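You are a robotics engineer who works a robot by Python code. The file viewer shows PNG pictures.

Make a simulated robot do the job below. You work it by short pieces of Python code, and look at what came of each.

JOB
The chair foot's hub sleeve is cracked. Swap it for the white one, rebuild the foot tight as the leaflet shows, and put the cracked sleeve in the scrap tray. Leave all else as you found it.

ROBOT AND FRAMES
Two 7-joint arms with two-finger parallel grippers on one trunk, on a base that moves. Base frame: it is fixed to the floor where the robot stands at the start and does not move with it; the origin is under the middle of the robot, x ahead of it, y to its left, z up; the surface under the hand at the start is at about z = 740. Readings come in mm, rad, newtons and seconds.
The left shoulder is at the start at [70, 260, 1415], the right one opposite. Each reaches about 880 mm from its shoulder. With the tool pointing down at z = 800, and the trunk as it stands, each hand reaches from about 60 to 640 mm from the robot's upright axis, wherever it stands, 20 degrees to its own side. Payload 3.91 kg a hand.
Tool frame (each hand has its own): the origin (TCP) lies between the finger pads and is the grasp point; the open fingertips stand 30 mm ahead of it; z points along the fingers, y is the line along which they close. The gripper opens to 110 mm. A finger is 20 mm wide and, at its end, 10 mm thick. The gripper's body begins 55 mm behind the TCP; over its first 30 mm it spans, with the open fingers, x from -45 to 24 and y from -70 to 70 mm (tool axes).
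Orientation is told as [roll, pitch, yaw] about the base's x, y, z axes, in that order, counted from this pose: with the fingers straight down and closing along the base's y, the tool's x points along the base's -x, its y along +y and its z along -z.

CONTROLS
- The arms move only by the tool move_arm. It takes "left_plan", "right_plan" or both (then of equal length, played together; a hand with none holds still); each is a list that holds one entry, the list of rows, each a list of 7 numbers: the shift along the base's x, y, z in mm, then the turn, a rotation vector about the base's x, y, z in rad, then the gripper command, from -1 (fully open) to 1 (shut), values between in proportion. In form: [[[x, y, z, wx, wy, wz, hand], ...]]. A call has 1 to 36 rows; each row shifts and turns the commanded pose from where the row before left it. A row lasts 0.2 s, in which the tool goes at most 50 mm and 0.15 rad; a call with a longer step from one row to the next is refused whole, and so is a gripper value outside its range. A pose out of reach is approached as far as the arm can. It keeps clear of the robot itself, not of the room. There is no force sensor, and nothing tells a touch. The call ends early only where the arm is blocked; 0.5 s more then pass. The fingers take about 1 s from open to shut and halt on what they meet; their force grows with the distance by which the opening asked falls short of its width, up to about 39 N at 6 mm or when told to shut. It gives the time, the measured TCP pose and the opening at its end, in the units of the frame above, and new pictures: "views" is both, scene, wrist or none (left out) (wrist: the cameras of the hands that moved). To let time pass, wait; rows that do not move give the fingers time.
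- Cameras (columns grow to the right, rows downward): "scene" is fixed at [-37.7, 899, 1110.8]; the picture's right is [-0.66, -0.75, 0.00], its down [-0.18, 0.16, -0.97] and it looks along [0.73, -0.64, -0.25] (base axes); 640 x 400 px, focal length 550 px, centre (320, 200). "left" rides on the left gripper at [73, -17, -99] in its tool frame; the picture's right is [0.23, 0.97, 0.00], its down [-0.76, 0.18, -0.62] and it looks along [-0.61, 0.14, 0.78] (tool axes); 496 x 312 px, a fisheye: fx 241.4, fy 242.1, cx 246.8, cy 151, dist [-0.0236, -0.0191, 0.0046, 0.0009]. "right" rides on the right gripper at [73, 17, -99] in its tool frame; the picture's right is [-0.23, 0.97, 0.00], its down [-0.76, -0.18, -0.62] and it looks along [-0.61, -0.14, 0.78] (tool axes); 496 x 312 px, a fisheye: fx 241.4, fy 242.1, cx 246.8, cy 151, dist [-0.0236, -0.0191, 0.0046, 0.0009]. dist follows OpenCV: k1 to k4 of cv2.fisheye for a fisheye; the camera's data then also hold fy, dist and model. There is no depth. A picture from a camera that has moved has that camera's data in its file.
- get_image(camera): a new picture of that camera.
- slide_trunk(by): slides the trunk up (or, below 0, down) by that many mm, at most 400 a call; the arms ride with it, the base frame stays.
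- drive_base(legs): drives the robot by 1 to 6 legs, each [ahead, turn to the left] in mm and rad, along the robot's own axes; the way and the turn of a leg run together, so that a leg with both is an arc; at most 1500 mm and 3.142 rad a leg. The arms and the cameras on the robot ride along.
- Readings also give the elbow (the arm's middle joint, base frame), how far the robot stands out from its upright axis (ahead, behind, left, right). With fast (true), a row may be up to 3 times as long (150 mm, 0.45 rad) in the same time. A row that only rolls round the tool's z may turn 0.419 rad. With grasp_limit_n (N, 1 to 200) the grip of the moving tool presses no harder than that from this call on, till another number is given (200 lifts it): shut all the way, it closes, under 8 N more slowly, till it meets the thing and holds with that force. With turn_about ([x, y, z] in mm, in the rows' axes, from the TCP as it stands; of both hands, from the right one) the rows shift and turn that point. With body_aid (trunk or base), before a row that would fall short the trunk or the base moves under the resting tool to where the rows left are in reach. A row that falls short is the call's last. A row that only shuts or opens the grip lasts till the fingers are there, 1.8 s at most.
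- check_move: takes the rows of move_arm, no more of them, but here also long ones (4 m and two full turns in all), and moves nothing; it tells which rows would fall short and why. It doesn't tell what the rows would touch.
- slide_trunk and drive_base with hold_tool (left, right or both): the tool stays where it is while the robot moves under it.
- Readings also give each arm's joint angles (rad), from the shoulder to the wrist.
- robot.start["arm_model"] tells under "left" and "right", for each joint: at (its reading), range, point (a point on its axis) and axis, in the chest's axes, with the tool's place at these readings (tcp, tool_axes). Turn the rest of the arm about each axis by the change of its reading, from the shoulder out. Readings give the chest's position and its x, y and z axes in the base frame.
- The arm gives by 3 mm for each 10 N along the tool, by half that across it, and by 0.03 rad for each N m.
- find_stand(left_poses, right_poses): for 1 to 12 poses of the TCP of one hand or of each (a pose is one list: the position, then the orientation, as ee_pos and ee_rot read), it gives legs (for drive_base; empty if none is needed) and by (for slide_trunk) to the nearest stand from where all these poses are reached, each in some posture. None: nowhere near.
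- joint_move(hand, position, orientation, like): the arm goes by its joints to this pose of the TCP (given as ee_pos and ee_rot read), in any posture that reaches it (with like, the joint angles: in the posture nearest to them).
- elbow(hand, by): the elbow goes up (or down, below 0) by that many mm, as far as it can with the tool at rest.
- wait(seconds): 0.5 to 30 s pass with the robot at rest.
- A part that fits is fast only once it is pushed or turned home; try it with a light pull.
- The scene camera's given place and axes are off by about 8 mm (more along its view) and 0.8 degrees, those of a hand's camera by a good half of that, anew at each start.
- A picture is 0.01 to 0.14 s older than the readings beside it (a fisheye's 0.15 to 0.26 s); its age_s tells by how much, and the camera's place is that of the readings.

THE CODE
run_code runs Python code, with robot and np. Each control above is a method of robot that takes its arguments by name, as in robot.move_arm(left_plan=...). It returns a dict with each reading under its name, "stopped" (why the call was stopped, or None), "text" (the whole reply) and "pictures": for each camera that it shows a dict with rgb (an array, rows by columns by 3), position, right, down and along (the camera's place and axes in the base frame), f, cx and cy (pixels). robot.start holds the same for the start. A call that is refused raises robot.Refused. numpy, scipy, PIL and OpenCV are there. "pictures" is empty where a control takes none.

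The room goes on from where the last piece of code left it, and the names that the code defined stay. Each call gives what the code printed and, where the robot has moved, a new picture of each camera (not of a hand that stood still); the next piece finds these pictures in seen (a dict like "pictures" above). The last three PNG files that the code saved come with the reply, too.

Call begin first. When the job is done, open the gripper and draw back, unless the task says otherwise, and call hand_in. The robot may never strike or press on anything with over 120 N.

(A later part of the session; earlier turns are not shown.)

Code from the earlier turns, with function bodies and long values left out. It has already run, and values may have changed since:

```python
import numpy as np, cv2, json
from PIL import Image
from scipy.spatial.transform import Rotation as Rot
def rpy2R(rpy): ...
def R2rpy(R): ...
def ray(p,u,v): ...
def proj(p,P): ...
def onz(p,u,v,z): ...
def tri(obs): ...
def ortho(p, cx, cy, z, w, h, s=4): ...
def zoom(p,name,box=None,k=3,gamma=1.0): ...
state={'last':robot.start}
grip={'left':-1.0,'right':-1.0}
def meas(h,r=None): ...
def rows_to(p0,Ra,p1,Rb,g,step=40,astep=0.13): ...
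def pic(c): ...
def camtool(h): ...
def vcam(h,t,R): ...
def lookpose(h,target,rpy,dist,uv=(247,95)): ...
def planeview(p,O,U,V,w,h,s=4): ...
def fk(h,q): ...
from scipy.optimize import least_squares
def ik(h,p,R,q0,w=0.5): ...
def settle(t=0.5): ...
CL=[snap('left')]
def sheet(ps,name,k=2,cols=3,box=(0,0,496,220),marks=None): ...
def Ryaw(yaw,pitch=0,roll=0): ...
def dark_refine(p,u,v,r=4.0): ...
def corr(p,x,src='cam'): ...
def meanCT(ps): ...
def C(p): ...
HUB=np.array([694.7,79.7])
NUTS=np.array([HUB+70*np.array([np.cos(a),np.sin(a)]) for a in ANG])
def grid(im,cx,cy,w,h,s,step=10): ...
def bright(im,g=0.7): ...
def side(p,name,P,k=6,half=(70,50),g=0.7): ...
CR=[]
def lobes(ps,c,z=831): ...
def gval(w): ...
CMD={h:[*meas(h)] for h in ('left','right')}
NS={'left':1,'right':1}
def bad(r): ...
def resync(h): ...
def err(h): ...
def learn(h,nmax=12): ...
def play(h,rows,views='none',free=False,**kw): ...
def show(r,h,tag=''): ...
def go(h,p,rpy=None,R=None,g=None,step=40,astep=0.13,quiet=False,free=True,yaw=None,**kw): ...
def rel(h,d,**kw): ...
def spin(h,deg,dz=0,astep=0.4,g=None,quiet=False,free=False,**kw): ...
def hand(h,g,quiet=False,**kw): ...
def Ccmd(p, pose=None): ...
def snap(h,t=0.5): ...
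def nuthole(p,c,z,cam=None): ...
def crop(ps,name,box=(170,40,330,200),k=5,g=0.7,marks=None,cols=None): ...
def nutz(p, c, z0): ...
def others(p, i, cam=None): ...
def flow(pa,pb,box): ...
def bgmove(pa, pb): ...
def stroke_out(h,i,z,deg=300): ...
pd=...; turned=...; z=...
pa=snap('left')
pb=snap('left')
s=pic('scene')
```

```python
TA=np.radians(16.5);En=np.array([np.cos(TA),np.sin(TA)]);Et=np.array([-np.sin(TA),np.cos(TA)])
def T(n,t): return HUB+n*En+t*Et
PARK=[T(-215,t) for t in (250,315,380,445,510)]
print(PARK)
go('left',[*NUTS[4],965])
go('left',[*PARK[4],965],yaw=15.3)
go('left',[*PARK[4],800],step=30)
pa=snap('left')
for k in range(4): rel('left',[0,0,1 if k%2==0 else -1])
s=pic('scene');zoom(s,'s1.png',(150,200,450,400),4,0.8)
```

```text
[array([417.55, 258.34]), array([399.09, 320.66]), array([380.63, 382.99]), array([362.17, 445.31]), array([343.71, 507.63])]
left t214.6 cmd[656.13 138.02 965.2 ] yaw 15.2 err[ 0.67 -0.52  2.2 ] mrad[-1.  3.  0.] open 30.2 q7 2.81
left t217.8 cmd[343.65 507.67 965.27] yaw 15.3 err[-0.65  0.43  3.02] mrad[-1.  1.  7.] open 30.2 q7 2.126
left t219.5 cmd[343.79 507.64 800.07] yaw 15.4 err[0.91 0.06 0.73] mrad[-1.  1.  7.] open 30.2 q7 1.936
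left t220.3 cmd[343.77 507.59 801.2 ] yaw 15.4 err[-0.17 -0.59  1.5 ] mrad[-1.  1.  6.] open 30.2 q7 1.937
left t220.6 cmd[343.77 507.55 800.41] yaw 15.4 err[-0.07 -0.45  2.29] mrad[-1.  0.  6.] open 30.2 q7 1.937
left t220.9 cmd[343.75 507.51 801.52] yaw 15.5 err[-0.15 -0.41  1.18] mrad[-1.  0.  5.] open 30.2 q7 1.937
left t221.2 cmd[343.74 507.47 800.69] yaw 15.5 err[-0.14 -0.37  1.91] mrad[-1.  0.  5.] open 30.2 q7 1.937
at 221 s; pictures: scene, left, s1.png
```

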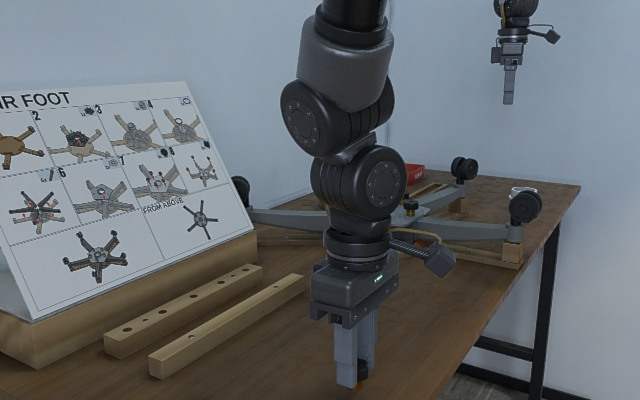

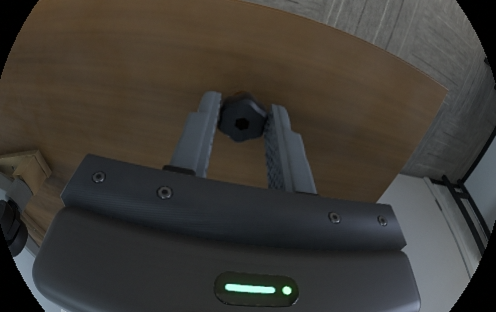

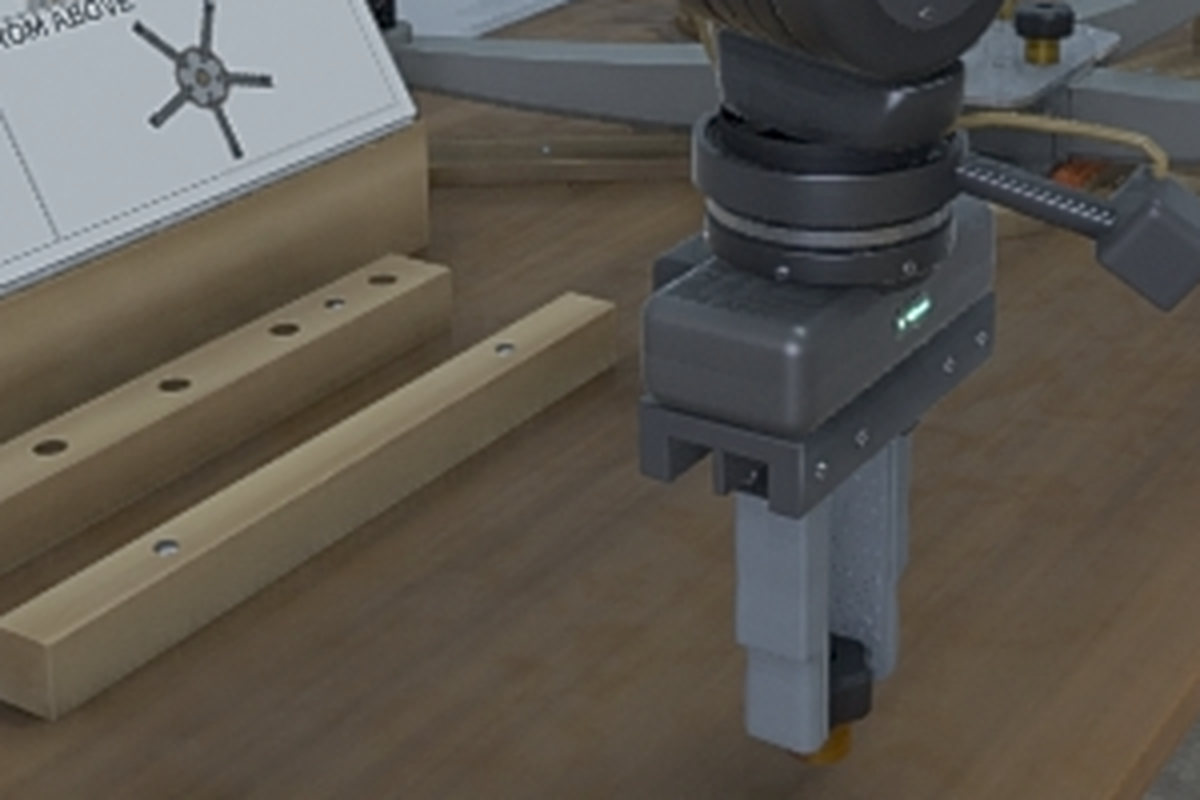

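```python
CMD['left'][0][2]+=1.3
go('left',[*PARK[4],792],step=5)
for k in range(8):
    r=rel('left',[0,0,-2],free=False,quiet=True);r=settle();e,w=err('left');print(CMD['left'][0][2].round(1),r['left_ee_pos'],e)
    if e[2]>3.0: break
pa=snap('left');print(nuthole(pa,PARK[4],CMD['left'][0][2]-15)[0])
s=pic('scene');zoom(s,'s1.png',(300,320,420,400),8,0.8)
```

```text
left t222.0 cmd[343.76 507.69 791.91] yaw 15.5 err[ 0.64  0.61 -1.01] mrad[-1.  0.  4.] open 30.2 q7 1.929
789.9 [344.7, 507.5, 789.3] [ 0.94 -0.19 -0.61]
787.9 [343.8, 508.1, 789.5] [0.04 0.41 1.59]
785.9 [343.7, 508.1, 787.1] [-0.06  0.41  1.19]
783.9 [345.2, 508.6, 785.3] [1.44 0.91 1.39]
781.9 [345.1, 508.6, 785.2] [1.34 0.91 3.29]
[241.78 123.58]
at 228 s; pictures: scene, left, s1.png
```

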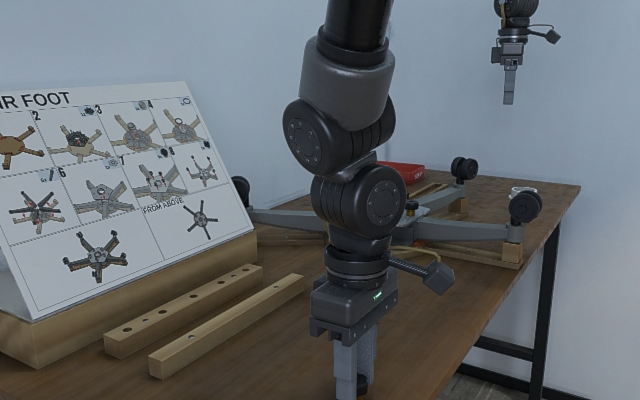

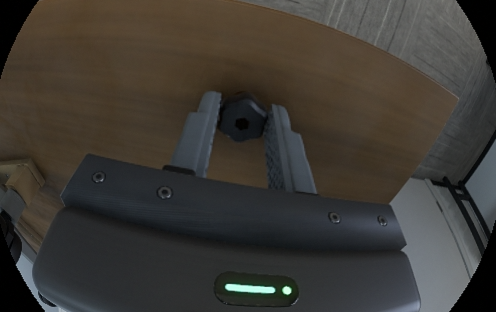

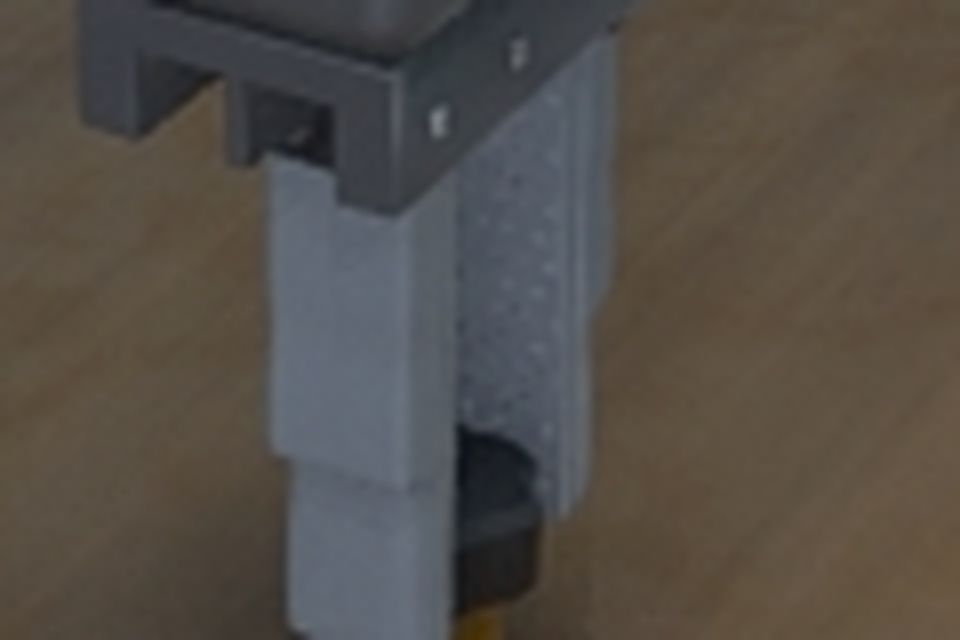

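```python
go('left',[*PARK[4],784.3],free=False)
hand('left',gval(44))
pa=snap('left');print(nutz(pa,PARK[4],770))
rel('left',[0,0,40],step=20)
pb=snap('left');print(nutz(pb,PARK[4],770))
crop([pa,pb],'n.png',k=4)
go('left',[*PARK[4],965])
for i in range(4):
    rows=rows_to(*CMD['left'],[*NUTS[i],965],rpy2R([0,0,np.radians(15.3)]),-1,step=1000,astep=5)+[[0,0,0,0,0,-np.radians(100),-1]]*3+[[0,0,-119,0,0,0,-1]]+[[0,0,0,0,0,np.radians(100),-1]]*3
    print(i,robot.check_move(left_plan=[rows])['text'])
```

```text
left t227.9 cmd[343.71 507.63 784.3 ] yaw 15.5 err[1.49 0.97 1.  ] mrad[-0. -2.  4.] open 30.2 q7 1.923
left t228.5 cmd[343.71 507.63 784.3 ] yaw 15.5 err[-0.51 -0.13  0.3 ] mrad[-1.  0.  4.] open 44.4 q7 1.923
(769.01, 0.11)
left t230.0 cmd[343.83 507.68 824.27] yaw 15.5 err[ 1.37  0.52 -0.37] mrad[-1.  0.  4.] open 44.4 q7 1.944
(768.53, 0.63)
left t231.8 cmd[343.86 507.62 965.05] yaw 15.5 err[ 1.74 -0.12  0.55] mrad[-0. -1.  2.] open 44.4 q7 2.124
0 left hand would fall short: row 1 (row 1: joint 5, 7 at its end (1 is at the shoulder); short by 253.0 mm and 0.0 rad; another posture of the arm reaches the last pose; with body_aid the robot looks for a place from which the rows are in reach)
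1 left hand would fall short: row 1, 5, 6, 7, 8 (row 1: joint 5, 7 at its end (1 is at the shoulder); short by 281.0 mm and 0.0 rad; the last pose is in reach with the trunk moved by -50.0 mm; with body_aid the robot looks for a place from which the rows are in reach)
2 left hand would fall short: row 2, 3, 4, 5, 6, 7, 8 (row 2: joint 2 at its end (1 is at the shoulder); short by 2.0 mm and 1.536 rad; the last pose is in reach with the trunk moved by -150.0 mm; with body_aid the robot looks for a place from which the rows are in reach)
3 every row is in reach
at 232 s; pictures: scene, left, n.png
```

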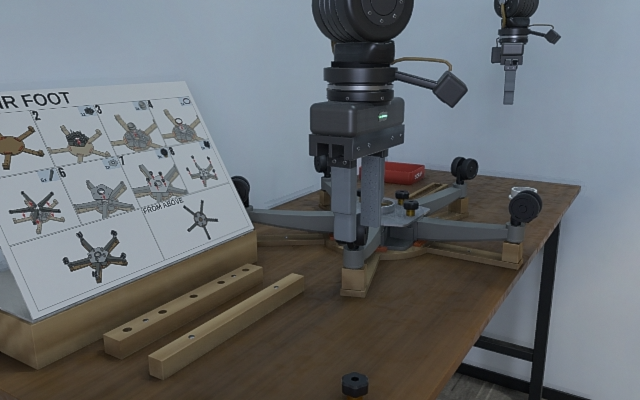

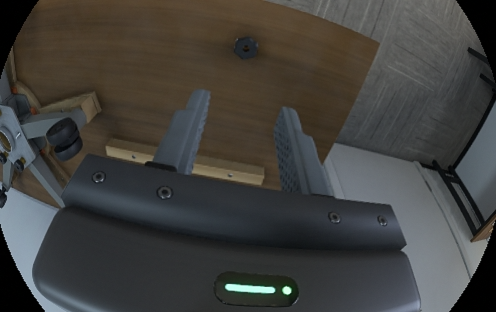

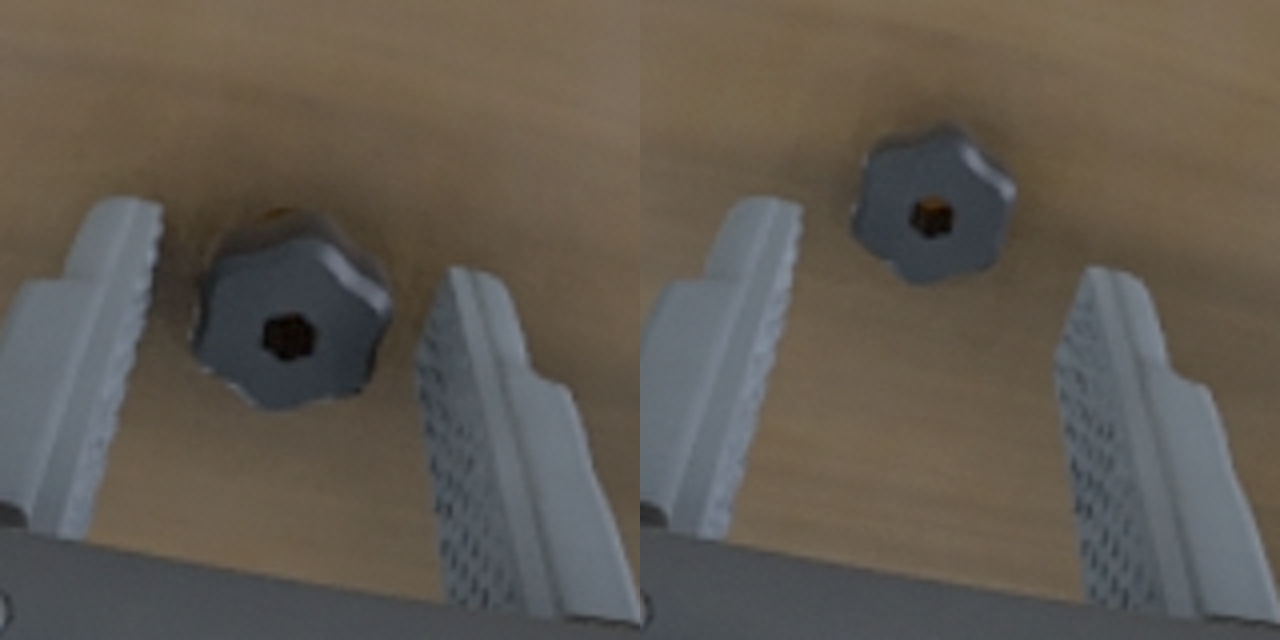

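```python
def yawof(h): return np.degrees(R2rpy(CMD[h][1])[2])
def level(h,p=None):
    return go(h,CMD[h][0] if p is None else p,yaw=yawof(h),quiet=True)
def must(r):
    if not r['ok']: raise RuntimeError('move fell short')
    return r
def jiggle(h,n=4):
    NS[h]=2
    for k in range(n): rel(h,[0,0,3 if k%2==0 else -3],quiet=True)
def unscrew(h,i,deg=300,maxs=7):
    # the hand stands above the nut, at the stroke's start yaw
    c=NUTS[i].copy()
    must(go(h,[*c,885],step=25,quiet=True,yaw=yawof(h)));p=snap(h);uv,P=nuthole(p,c,831);print('seen at',P[:2]-c,'lobes',lobes([p],c)[0])
    if np.linalg.norm(P[:2]-c)>3: raise RuntimeError('nut not where expected')
    z=846;must(go(h,[*c,z],step=15,quiet=True));p=snap(h);print('z',nutz(p,c,831))
    turned=0
    for s in range(maxs):
        hand(h,1.0,quiet=True);o=state['last'][h+'_opening']
        if not 27<o<33: raise RuntimeError('grip %s'%o)
        last=turned+deg>=1400
        if last: rel(h,[0,0,1.2],free=False,quiet=True)
        r=must(spin(h,deg,dz=1.25*deg/360,astep=0.35,quiet=True));turned+=deg;z+=1.25*deg/360
        if last:
            pa=snap(h);za=meas(h)[0][2];rel(h,[0,0,2.5],free=False,quiet=True);pb=snap(h);m=bgmove(pa,pb);print('turned',turned,'bg',m,'dz',meas(h)[0][2]-za)
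            if np.median(m)>0.3: return True
            go(h,[*c,z],free=False,quiet=True)
        else: show(r,h,f'{turned} ')
        hand(h,gval(42),quiet=True)
        must(spin(h,-deg,free=True,quiet=True))
        p=snap(h);zz=nutz(p,c,z-15);print('   nut top',zz)
    return False
go('left',[600,200,965],yaw=-20)
go('left',[*NUTS[3],965],yaw=-44.7)
spin('left',-240,free=True)
ok=unscrew('left',3);print(ok)
if ok:
    rel('left',[0,0,5],step=2.5,free=False);NS['left']=3;rel('left',[0,0,30],step=10)
```

```text
left t234.5 cmd[600.16 199.8  965.09] yaw -20.0 err[ 1.74 -2.2   1.01] mrad[-0.  2. -2.] open 44.4 q7 2.375
left t235.9 cmd[738.39 134.57 965.03] yaw -44.7 err[1.21 0.93 0.37] mrad[-3.  1.  1.] open 44.4 q7 1.637
left t238.8 cmd[738.45 134.57 965.09] yaw 75.3 err[0.75 0.03 0.61] mrad[-1. -1. -1.] open 44.4 q7 -2.381
seen at [ 0.62 -0.06] lobes 0.0
z (832.47, 0.39)
300 left t246.4 cmd[738.34 134.4  847.09] yaw 15.3 err[0.96 0.2  0.31] mrad[ 0. -0.  5.] open 30.2 q7 2.548
   nut top (832.89, 0.74)
600 left t254.7 cmd[738.31 134.37 848.13] yaw 15.3 err[-1.41 -0.17  2.07] mrad[-2.  2.  9.] open 30.3 q7 2.532
   nut top (832.87, 0.03)
900 left t263.4 cmd[738.33 134.35 849.27] yaw 15.2 err[-1.53  0.35  1.53] mrad[ 1.  4. -0.] open 30.1 q7 2.543
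   nut top (834.56, 0.03)
1200 left t272.5 cmd[738.45 134.34 850.36] yaw 15.2 err[-0.95 -0.24  2.74] mrad[2. 3. 1.] open 30.3 q7 2.475
   nut top (833.71, 0.0)
turned 1500 bg [1.79 0.85 1.49] dz 1.8999999999999773
True
left t284.4 cmd[738.39 134.31 860.33] yaw 15.2 err[ 1.81 -0.61  2.87] mrad[ 0.  2. -4.] open 30.3 q7 2.423
left t285.4 cmd[738.47 134.31 891.22] yaw 15.2 err[ 0.23 -0.01  2.68] mrad[ 2.  0. -2.] open 30.3 q7 2.48
at 285 s; pictures: scene, left
```

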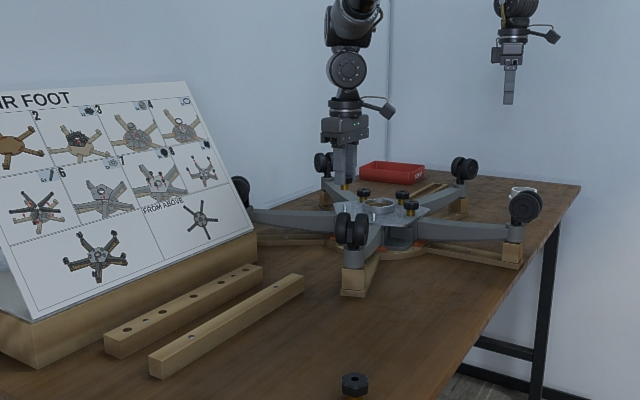

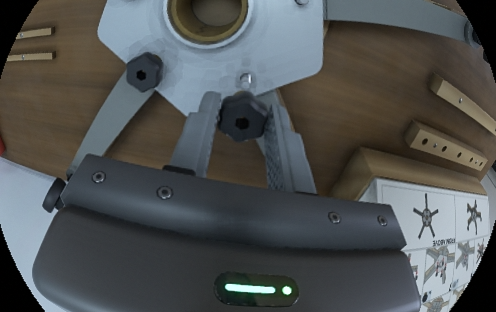

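```python
def relearn(h,d=12,n=4):
    # fresh readings need a real move: hop up and down and average the offsets
    es=[];ws=[]
    for k in range(n):
        rel(h,[0,0,d if k%2==0 else -d],quiet=True,free=False);settle();e,w=err(h);es.append(e);ws.append(w)
    e=np.mean(es,0);w=np.mean(ws,0);CMD[h][0]=CMD[h][0]+e;CMD[h][1]=Rot.from_rotvec(w).as_matrix()@CMD[h][1];NS[h]=8
    print('relearn',e,(w*1000).round(0))
def touchdown(h,zmin,step=2,thr=0.45,verbose=False):
    # lower until the hand stops following (two short steps in a row)
    zs=[meas(h)[0][2]];c0=CMD[h][0][2]
    while CMD[h][0][2]-step>=zmin:
        rel(h,[0,0,-step],free=False,quiet=True);settle();zs.append(meas(h)[0][2])
        if verbose: print(CMD[h][0][2].round(1),zs[-1])
        if len(zs)>=3 and zs[-3]-zs[-1]<2*step*0.3: return zs[-1]
        if zs[-1]-CMD[h][0][2]>4: return zs[-1]
    return None
def put_nut(h,c,yaw):
    must(go(h,[*CMD[h][0][:2],965],quiet=True));must(go(h,[*c,965],yaw=yaw,quiet=True))
    must(go(h,[*c,810],step=30,quiet=True));relearn(h);must(go(h,[*c,790],step=8,yaw=yaw,quiet=True))
    z=touchdown(h,778);print('touch',z,CMD[h][0][2])
    if z is None: raise RuntimeError('no touch')
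    go(h,[*c,z-0.7],free=False,quiet=True);hand(h,gval(44),quiet=True)
    rel(h,[0,0,40],step=20,quiet=True);p=snap(h);print('parked',nutz(p,c,769));go(h,[*c,965],quiet=True);return p
p=put_nut('left',PARK[3],15.3)
must(go('left',[540,200,965],yaw=-44.7));must(go('left',[*NUTS[0],965],yaw=-44.7))
must(spin('left',-240,free=True))
print(robot.check_move(left_plan=[[[0,0,-119,0,0,0,-1]]+[[0,0,0,0,0,np.radians(100),-1]]*3])['text'])
crop([p],'n.png',k=3)
```

```text
relearn [ 0.22 -0.43  0.73] [1. 1. 3.]
touch 784.0 779.9888888888889
parked (768.92, 0.04)
left t307.9 cmd[540.12 200.01 964.86] yaw -44.7 err[ 1.38  0.09 -1.56] mrad[-5.  3. -6.] open 44.3 q7 2.1
left t309.4 cmd[627.32  61.   965.03] yaw -44.7 err[0.78 0.1  0.27] mrad[-3.  3. -5.] open 44.3 q7 2.073
left t312.1 cmd[627.42  61.   965.03] yaw 75.3 err[ 1.18 -0.    0.07] mrad[-2.  1. -3.] open 44.3 q7 -2.025
every row is in reach
at 312 s; pictures: scene, left, n.png
```

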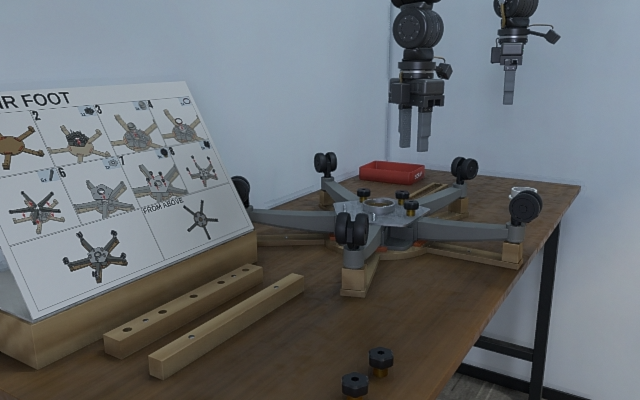

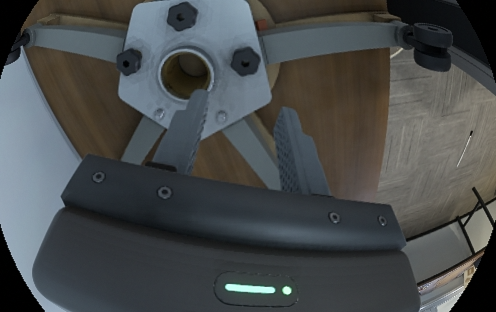

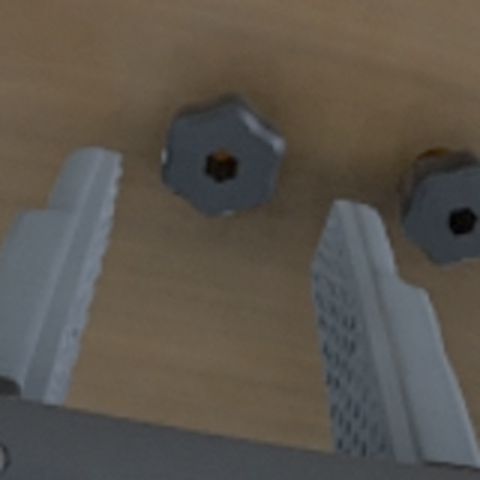

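```python
ok=unscrew('left',0);print(ok, state['last']['left_elbow'])
if ok:
    rel('left',[0,0,5],step=2.5,free=False);NS['left']=3;rel('left',[0,0,30],step=10)
    spin('left',-30,free=True)
    p=put_nut('left',PARK[2],15.3);crop([p],'n.png',k=3)
```

```text
seen at [-0.5   1.13] lobes 0.0
z (831.98, 0.77)
300 left t319.8 cmd[627.36  60.95 847.1 ] yaw 15.2 err[ 0.54 -0.15 -0.  ] mrad[-0.  1. -1.] open 30.2 q7 1.791
   nut top (832.59, 0.28)
600 left t328.8 cmd[627.3   61.01 848.28] yaw 15.2 err[0.2  1.19 2.72] mrad[-1.  4. -2.] open 30.3 q7 1.805
   nut top (834.1, 0.24)
900 left t338.0 cmd[627.38  60.98 849.44] yaw 15.2 err[0.22 1.02 0.06] mrad[ 0.  5. -1.] open 30.3 q7 1.847
   nut top (833.99, 0.42)
1200 left t346.7 cmd[627.42  61.03 850.66] yaw 15.2 err[1.18 0.77 1.04] mrad[-4.  5. -2.] open 29.9 q7 1.895
   nut top (835.1, 0.11)
turned 1500 bg [1.72 1.26 0.82] dz 3.6000000000000227
True [416.6, 212.1, 1103.3]
left t357.8 cmd[627.4   61.09 860.57] yaw 15.1 err[1.5  0.11 1.63] mrad[-1.  3. -0.] open 30.5 q7 1.929
left t360.3 cmd[627.32  61.24 891.05] yaw 15.1 err[-0.22  0.46  1.45] mrad[-0.  2. -0.] open 30.5 q7 2.801
left t361.0 cmd[627.34  61.29 891.3 ] yaw -14.9 err[0.06 0.21 1.  ] mrad[ 2.  2. -3.] open 30.5 q7 2.34
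relearn [ 0.98 -0.05  1.07] [2. 0. 2.]
touch 784.1 782.0
parked (769.46, 0.07)
at 380 s; pictures: scene, left, n.png
```

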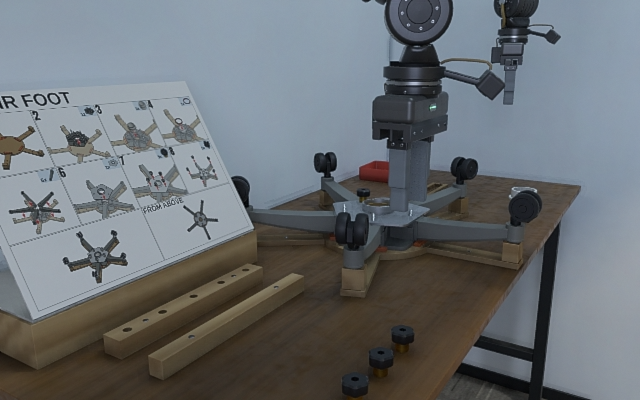

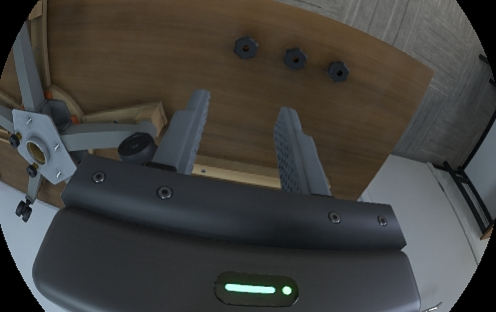

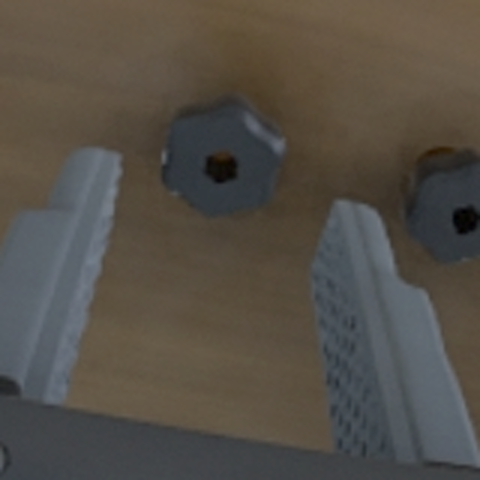

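```python
go('left',[420,400,1000],quiet=True)
resync('right');grip['right']=gval(42)
go('right',[660,-200,1000],yaw=45);relearn('right')
must(go('right',[*NUTS[1],965],yaw=45))
print(robot.check_move(right_plan=[[[0,0,-119,0,0,np.radians(-29.7),-1]]+[[0,0,0,0,0,np.radians(100),-1]]*3])['text'])
must(go('right',[*NUTS[1],930],yaw=15.3))
ok=unscrew('right',1);print(ok, state['last']['right_elbow'])
if ok:
    rel('right',[0,0,5],step=2.5,free=False);NS['right']=3;rel('right',[0,0,30],step=10)
    rel('right',[0,0,50]);spin('right',-240,free=True)
```

```text
right t381.7 cmd[ 660.7  -199.6   999.55] yaw 45.0 err[ 0.7   0.4  -0.45] mrad[ 0. -0.  1.] open 41.7 q7 2.381
relearn [ 0.7   1.25 -1.  ] [ 0. -0.  0.]
right t387.9 cmd[691.62   9.97 964.84] yaw 45.0 err[-0.22  1.63 -1.24] mrad[ 0.  1. -2.] open 41.7 q7 2.48
every row is in reach
right t389.2 cmd[691.69   9.8  929.98] yaw 15.3 err[ 0.41  0.3  -0.18] mrad[-1.  4. -0.] open 41.7 q7 2.901
seen at [2.69 1.67] lobes 0.0
Traceback (most recent call last):
  File "code39", line 8, in <module>
    ok=unscrew('right',1);print(ok, state['last']['right_elbow'])
  File "code36", line 16, in unscrew
    if np.linalg.norm(P[:2]-c)>3: raise RuntimeError('nut not where expected')
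                                  ^^^^^^^^^^^^^^^^^^^^^^^^^^^^^^^^^^^^^^^^^^^^
RuntimeError: nut not where expected
at 391 s; pictures: scene, right, left
```

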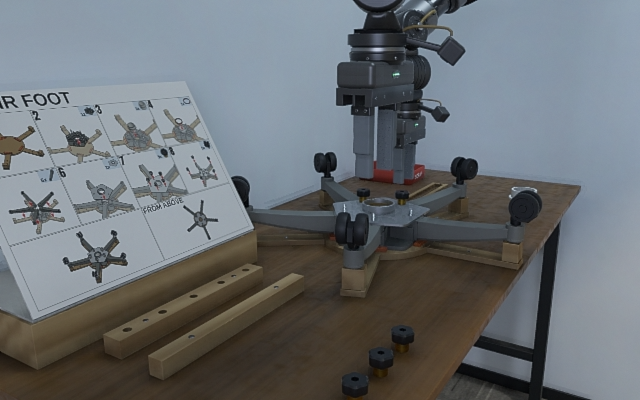

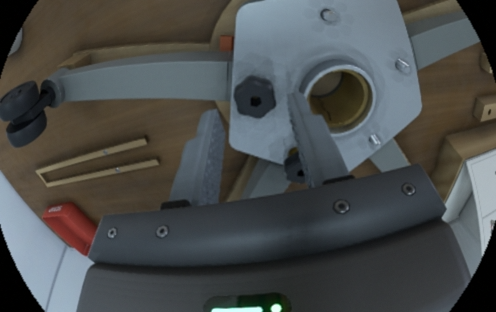

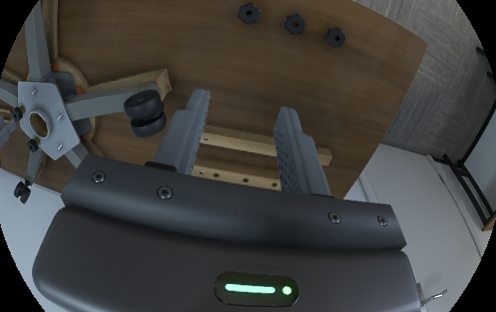

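```python
p=snap('right');uv,P=nuthole(p,NUTS[1],831);print(uv,P,proj(Ccmd(p),np.r_[NUTS[1],831]));show(state['last'],'right')
S=np.c_[NUTS,np.full(5,819)]
crop([p],'n.png',box=(215,0,425,160),k=7,marks=[np.vstack([uv,proj(Ccmd(p),np.r_[NUTS[1],831]),proj(Ccmd(p),S)])])
```

```text
[254.75 100.95] [694.18  11.13 831.  ] [253.    97.72]
right t391.1 cmd[691.47   9.62 885.01] yaw 15.3 err[-1.67 -1.32  0.39] mrad[-2.  4.  3.] open 41.7 q7 2.803
at 391 s; pictures: scene, n.png
```

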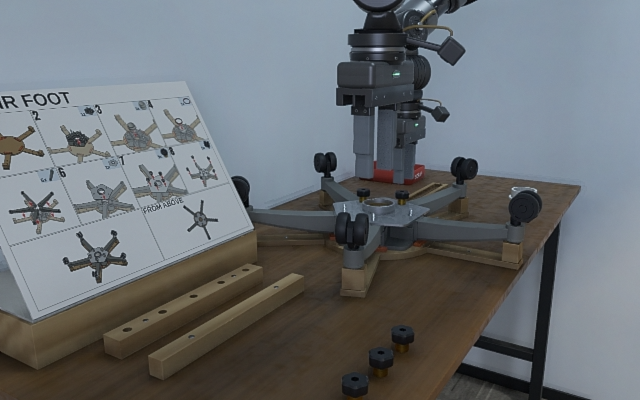

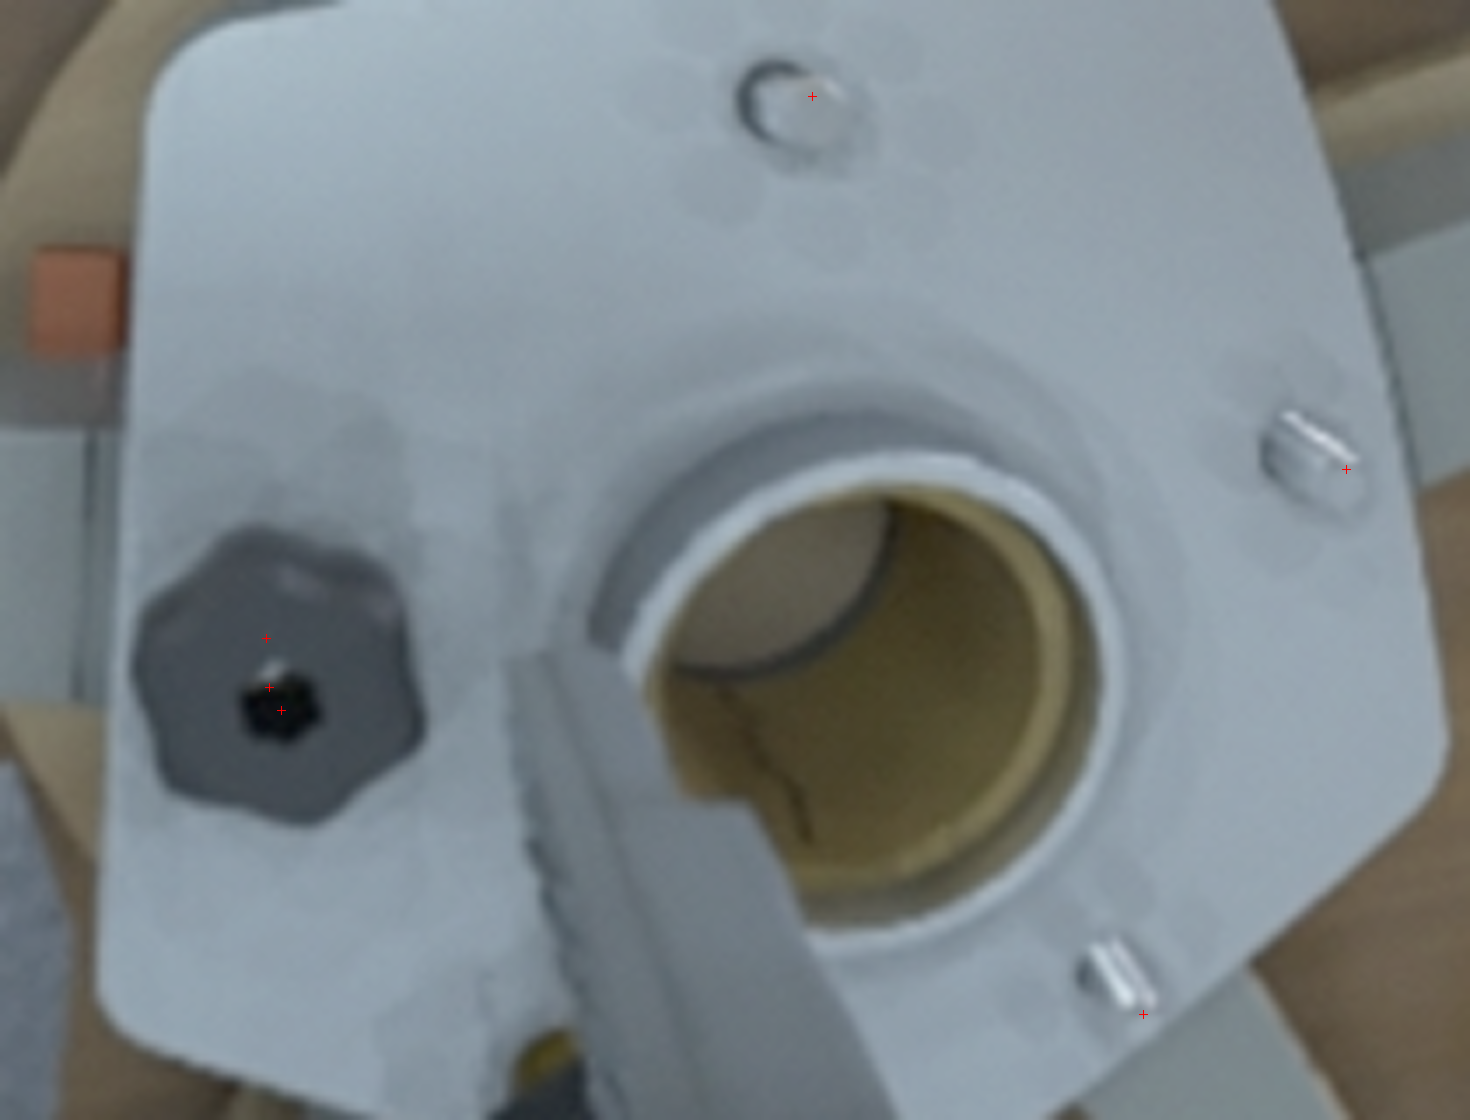

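```python
def unscrew(h,i,deg=300,maxs=7):
    c=NUTS[i].copy()
    must(go(h,[*c,885],step=25,quiet=True,yaw=yawof(h)));p=snap(h);uv,P=nuthole(p,c,831);print('seen at',P[:2]-c)
    if np.linalg.norm(P[:2]-c)>4: raise RuntimeError('nut not where expected')
    CMD[h][0][:2]-=0.7*(P[:2]-c)
    z=846;must(go(h,[*c,z],step=15,quiet=True));p=snap(h);uv,P=nuthole(p,c,831);print('low: seen at',P[:2]-c,err(h)[0])
    CMD[h][0][:2]-=0.6*(P[:2]-c);go(h,[*c,z],quiet=True,free=False)
    turned=0
    for s in range(maxs):
        hand(h,1.0,quiet=True);o=state['last'][h+'_opening']
        if not 27<o<33: raise RuntimeError('grip %s'%o)
        last=turned+deg>=1400
        if last: rel(h,[0,0,1.2],free=False,quiet=True)
        r=must(spin(h,deg,dz=1.25*deg/360,astep=0.35,quiet=True));turned+=deg;z+=1.25*deg/360
        if last:
            pa=snap(h);za=meas(h)[0][2];rel(h,[0,0,2.5],free=False,quiet=True);pb=snap(h);m=bgmove(pa,pb);print('turned',turned,'bg',m,'dz',meas(h)[0][2]-za)
            if np.median(m)>0.3: return True
            go(h,[*c,z],free=False,quiet=True)
        else: show(r,h,f'{turned} ')
        hand(h,gval(42),quiet=True)
        must(spin(h,-deg,free=True,quiet=True))
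        p=snap(h);zz=nutz(p,c,z-15);print('   nut top',zz)
    return False
ok=unscrew('right',1);print(ok, state['last']['right_elbow'])
if ok:
    rel('right',[0,0,5],step=2.5,free=False);NS['right']=3;rel('right',[0,0,30],step=10)
    rel('right',[0,0,60]);spin('right',-270,free=True)
```

```text
seen at [2.46 1.31]
low: seen at [ 0.57 -0.93] [0.97 1.86 0.74]
300 right t398.3 cmd[691.65   9.77 847.04] yaw -44.7 err[ 0.15 -0.07 -0.74] mrad[ 4. -5. -2.] open 30.4 q7 -2.414
   nut top (830.69, 0.11)
600 right t407.5 cmd[691.84   9.73 848.13] yaw -44.7 err[0.46 0.07 1.37] mrad[-0. -3. -1.] open 30.0 q7 -2.431
   nut top (832.23, 0.1)
900 right t417.3 cmd[692.06   9.73 849.27] yaw -44.8 err[ 1.74 -1.13  0.13] mrad[-1. -4. -2.] open 30.1 q7 -2.423
   nut top (833.64, 0.01)
1200 right t427.5 cmd[692.23   9.74 850.36] yaw -44.8 err[ 0.97 -0.64  0.54] mrad[-0. -4. -3.] open 30.3 q7 -2.436
   nut top (834.19, 0.44)
turned 1500 bg [1.13 0.5  1.46] dz 2.099999999999909
True [689.8, -173.7, 1267.7]
right t439.5 cmd[692.26   9.74 860.22] yaw -44.8 err[ 2.34 -0.34  1.28] mrad[ 1. -1.  2.] open 30.3 q7 -2.423
right t440.5 cmd[692.75   9.66 890.89] yaw -44.8 err[ 1.45 -0.26  2.01] mrad[-0.  0.  2.] open 30.3 q7 -2.368
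right t441.4 cmd[693.04   9.85 951.23] yaw -44.8 err[1.16 0.75 1.37] mrad[-1. -1.  1.] open 30.3 q7 -2.264
right t444.2 cmd[693.23   9.79 951.31] yaw 45.2 err[ 0.97 -0.29  0.39] mrad[-1.  0. -2.] open 30.3 q7 2.356
at 444 s; pictures: scene, right
```

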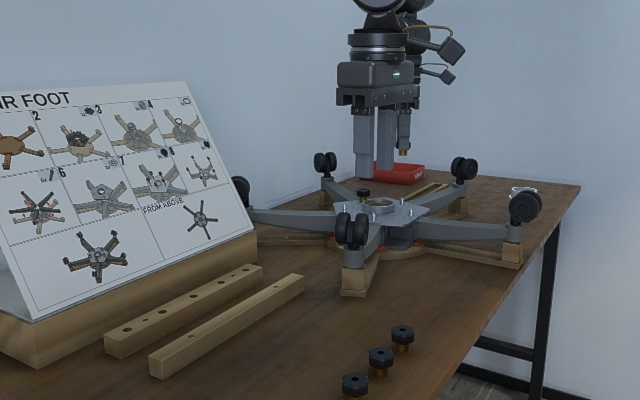

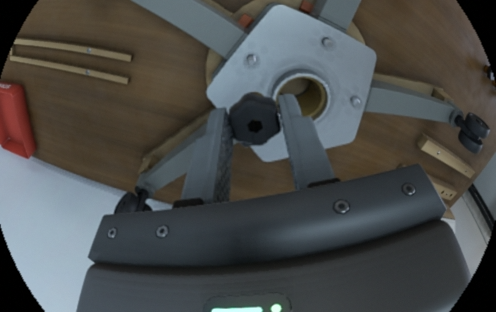

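```python
PARK[1]=T(-225,-225);PARK[0]=T(-225,-160)
p=put_nut('right',PARK[1],45.3);crop([p],'n.png',k=3)
must(go('right',[*NUTS[2],965],yaw=45))
print(robot.check_move(right_plan=[[[0,0,-119,0,0,np.radians(-29.7),-1]]+[[0,0,0,0,0,np.radians(100),-1]]*3])['text'])
```

```text
relearn [-0.24 -0.74  0.76] [-2.  1.  0.]
touch 783.6 779.9444444444446
parked (766.93, 0.06)
right t464.7 cmd[760.39  55.19 964.92] yaw 45.0 err[ 1.31  0.01 -0.82] mrad[ 7.  2. -2.] open 44.3 q7 2.197
every row is in reach
at 465 s; pictures: scene, right, n.png
```

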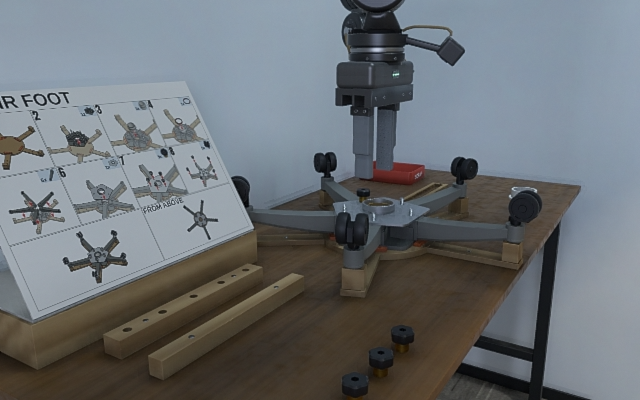

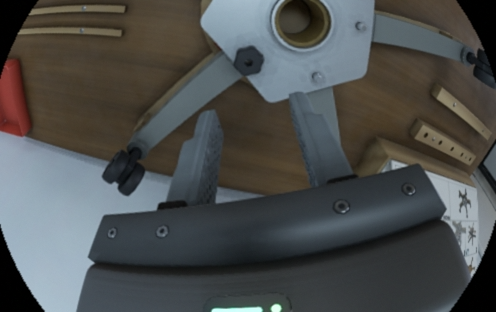

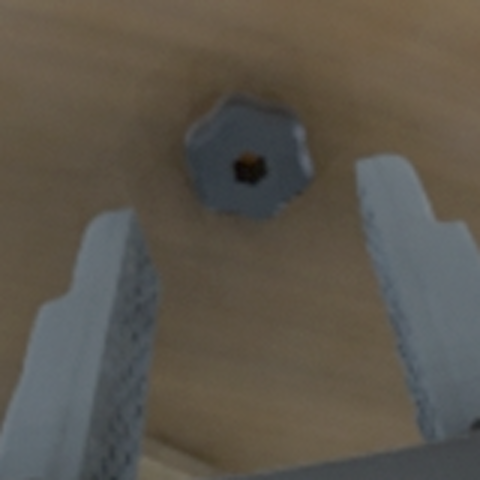

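```python
must(go('right',[*NUTS[2],930],yaw=15.3))
ok=unscrew('right',2);print(ok, state['last']['right_elbow'])
if ok:
    rel('right',[0,0,5],step=2.5,free=False);NS['right']=3;rel('right',[0,0,30],step=10)
    rel('right',[0,0,60]);spin('right',-270,free=True)
    p=put_nut('right',PARK[0],45.3);crop([p],'n.png',k=3)
```

```text
right t466.0 cmd[760.4   55.28 929.98] yaw 15.3 err[ 1.5   1.02 -0.28] mrad[ 3.  2. -3.] open 44.3 q7 2.581
seen at [ 0.25 -0.21]
low: seen at [0.1  0.09] [1.4  0.37 0.82]
300 right t473.5 cmd[760.27  55.19 847.04] yaw -44.7 err[0.13 0.01 1.86] mrad[ 1. -5.  1.] open 30.3 q7 -2.505
   nut top (832.12, 0.74)
600 right t482.2 cmd[760.26  55.12 848.23] yaw -44.7 err[ 0.64 -0.62  0.27] mrad[-1. -3. -1.] open 30.3 q7 -2.557
   nut top (832.74, 0.75)
900 right t490.4 cmd[760.32  55.09 849.34] yaw -44.8 err[-0.02  1.21  0.76] mrad[-1. -3.  1.] open 30.3 q7 -2.562
   nut top (832.51, 0.11)
1200 right t499.5 cmd[760.34  55.17 850.49] yaw -44.8 err[ 0.36 -1.07  1.31] mrad[-1.  2. -1.] open 30.4 q7 -2.553
   nut top (835.01, 0.36)
turned 1500 bg [1.73 0.97 2.46] dz 2.800000000000068
True [663.7, -104.4, 1269.3]
right t511.3 cmd[760.39  55.07 860.46] yaw -44.8 err[ 1.11 -0.37  2.44] mrad[-3. -3. -3.] open 30.5 q7 -2.543
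right t512.3 cmd[760.44  54.88 891.04] yaw -44.9 err[ 0.16 -0.58  1.76] mrad[-2. -2. -2.] open 30.5 q7 -2.498
right t513.2 cmd[760.6   54.72 951.32] yaw -44.9 err[ 0.6  -0.62  1.08] mrad[-2. -2. -2.] open 30.5 q7 -2.393
right t516.2 cmd[760.66  54.69 951.45] yaw 45.1 err[ 0.34 -0.19  0.65] mrad[ 1. -0.  1.] open 30.5 q7 2.044
relearn [ 0.   -0.26  1.37] [ 1. -0. -1.]
touch 784.2 781.9888888888888
parked (769.53, 0.02)
at 534 s; pictures: scene, right, n.png
```

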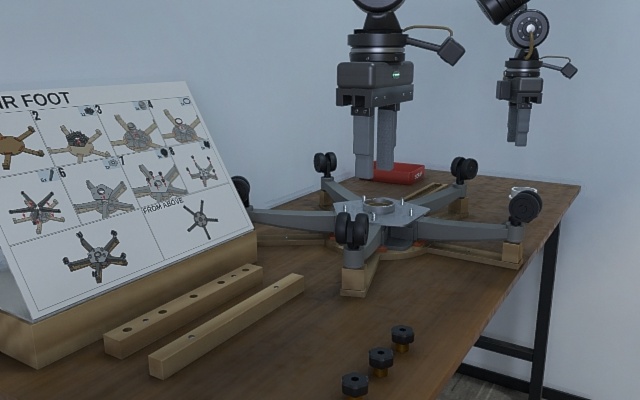

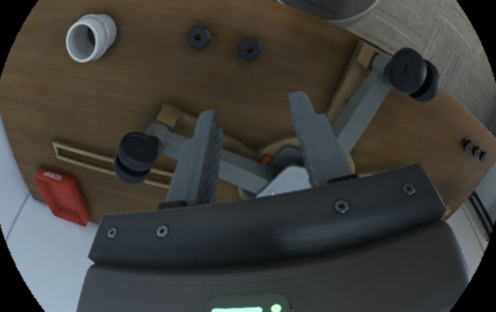

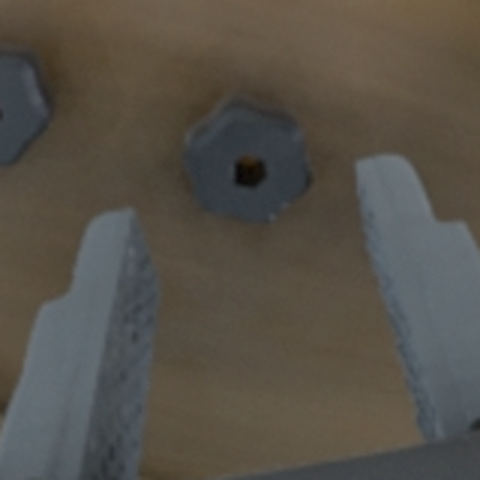

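```python
go('right',[620,-250,1000],yaw=45,quiet=True)
go('left',[600,200,1000],yaw=-20,g=gval(90),quiet=True)
PV=[]
go('left',[*HUB,900],yaw=-20,quiet=True);PV.append(snap('left'))
for k in range(3): spin('left',-85,free=True,quiet=True);PV.append(snap('left'))
def circ_edges(p,c,r,z,sign=0,win=3.0,n=72,cam=None,chan=None):
    q=cam or C(p);th=np.linspace(0,2*np.pi,n,endpoint=False);dr=np.arange(-win,win+.01,0.2)
    P=np.stack([c[0]+(r+dr)[None]*np.cos(th)[:,None],c[1]+(r+dr)[None]*np.sin(th)[:,None],np.full((n,len(dr)),z,float)],-1)
    uv=proj(q,P).astype(np.float32);im=p['rgb'].astype(np.float32);g=im.mean(2) if chan is None else im@np.array(chan,np.float32)
    G=cv2.remap(g,uv[...,0],uv[...,1],cv2.INTER_CUBIC);G=cv2.GaussianBlur(G,(0,0),1.5,sigmaY=0.01);D=np.gradient(G,axis=1)
    D=np.abs(D) if sign==0 else D*sign
    j=D.argmax(1);ok=(uv[...,1].min(1)>2)&(j>0)&(j<len(dr)-1)
    return uv[np.arange(n),j][ok],D.max(1)[ok],th[ok]
def fitcircle(ps,c,r,z,sign=0,win=3.0,chan=None,cams=None,fixz=False,it=3,sel=None):
    x=np.r_[c,r,z]
    for k in range(it):
        E=[]
        for m,p in enumerate(ps):
            q=cams[m] if cams else C(p)
            uv,w,th=circ_edges(p,x[:2],x[2],x[3],sign,win if k==0 else win*0.6,cam=q,chan=chan)
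            for (u,v),ww,t in zip(uv,w,th):
                if sel is None or sel(q,x,t): E.append((*ray(q,u,v),ww))
        O=np.array([e[0] for e in E]);D=np.array([e[1] for e in E]);W=np.array([e[2] for e in E]);W=np.clip(W/np.median(W),0,1.2)
        def f(y):
            zz=z if fixz else y[3]
            X=O+D*((zz-O[:,2])/D[:,2])[:,None];return np.r_[W*(np.hypot(X[:,0]-y[0],X[:,1]-y[1])-y[2]),1e-3*(y[3]-z)]
        s=least_squares(f,x,loss='cauchy',f_scale=0.4);x=s.x
    return x,float(np.median(np.abs(s.fun)))
print('outer',fitcircle(CL+CR,HUB,32,817,-1))
print('inner',fitcircle(CL+CR,HUB,29,817,1))
print('outer now',fitcircle(PV,HUB,32,817,-1))
print('inner now',fitcircle(PV,HUB,29,817,1))
ims=[grid(bright(ortho(C(p),*HUB,802,240,240,3.5)),*HUB,240,240,3.5,20) for p in PV]
Image.fromarray(np.vstack([np.hstack(ims[:2]),np.hstack(ims[2:])])).save('o1.png')
```

```text
outer (array([694.42,  79.82,  32.63, 819.19]), 0.2736429163644898)
inner (array([694.4 ,  79.81,  29.45, 819.48]), 0.2744577735342401)
outer now (array([695.66,  79.62,  32.74, 818.38]), 0.31535382837067094)
inner now (array([695.73,  79.83,  29.61, 818.62]), 0.23805387603964304)
at 545 s; pictures: scene, right, left, o1.png
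```

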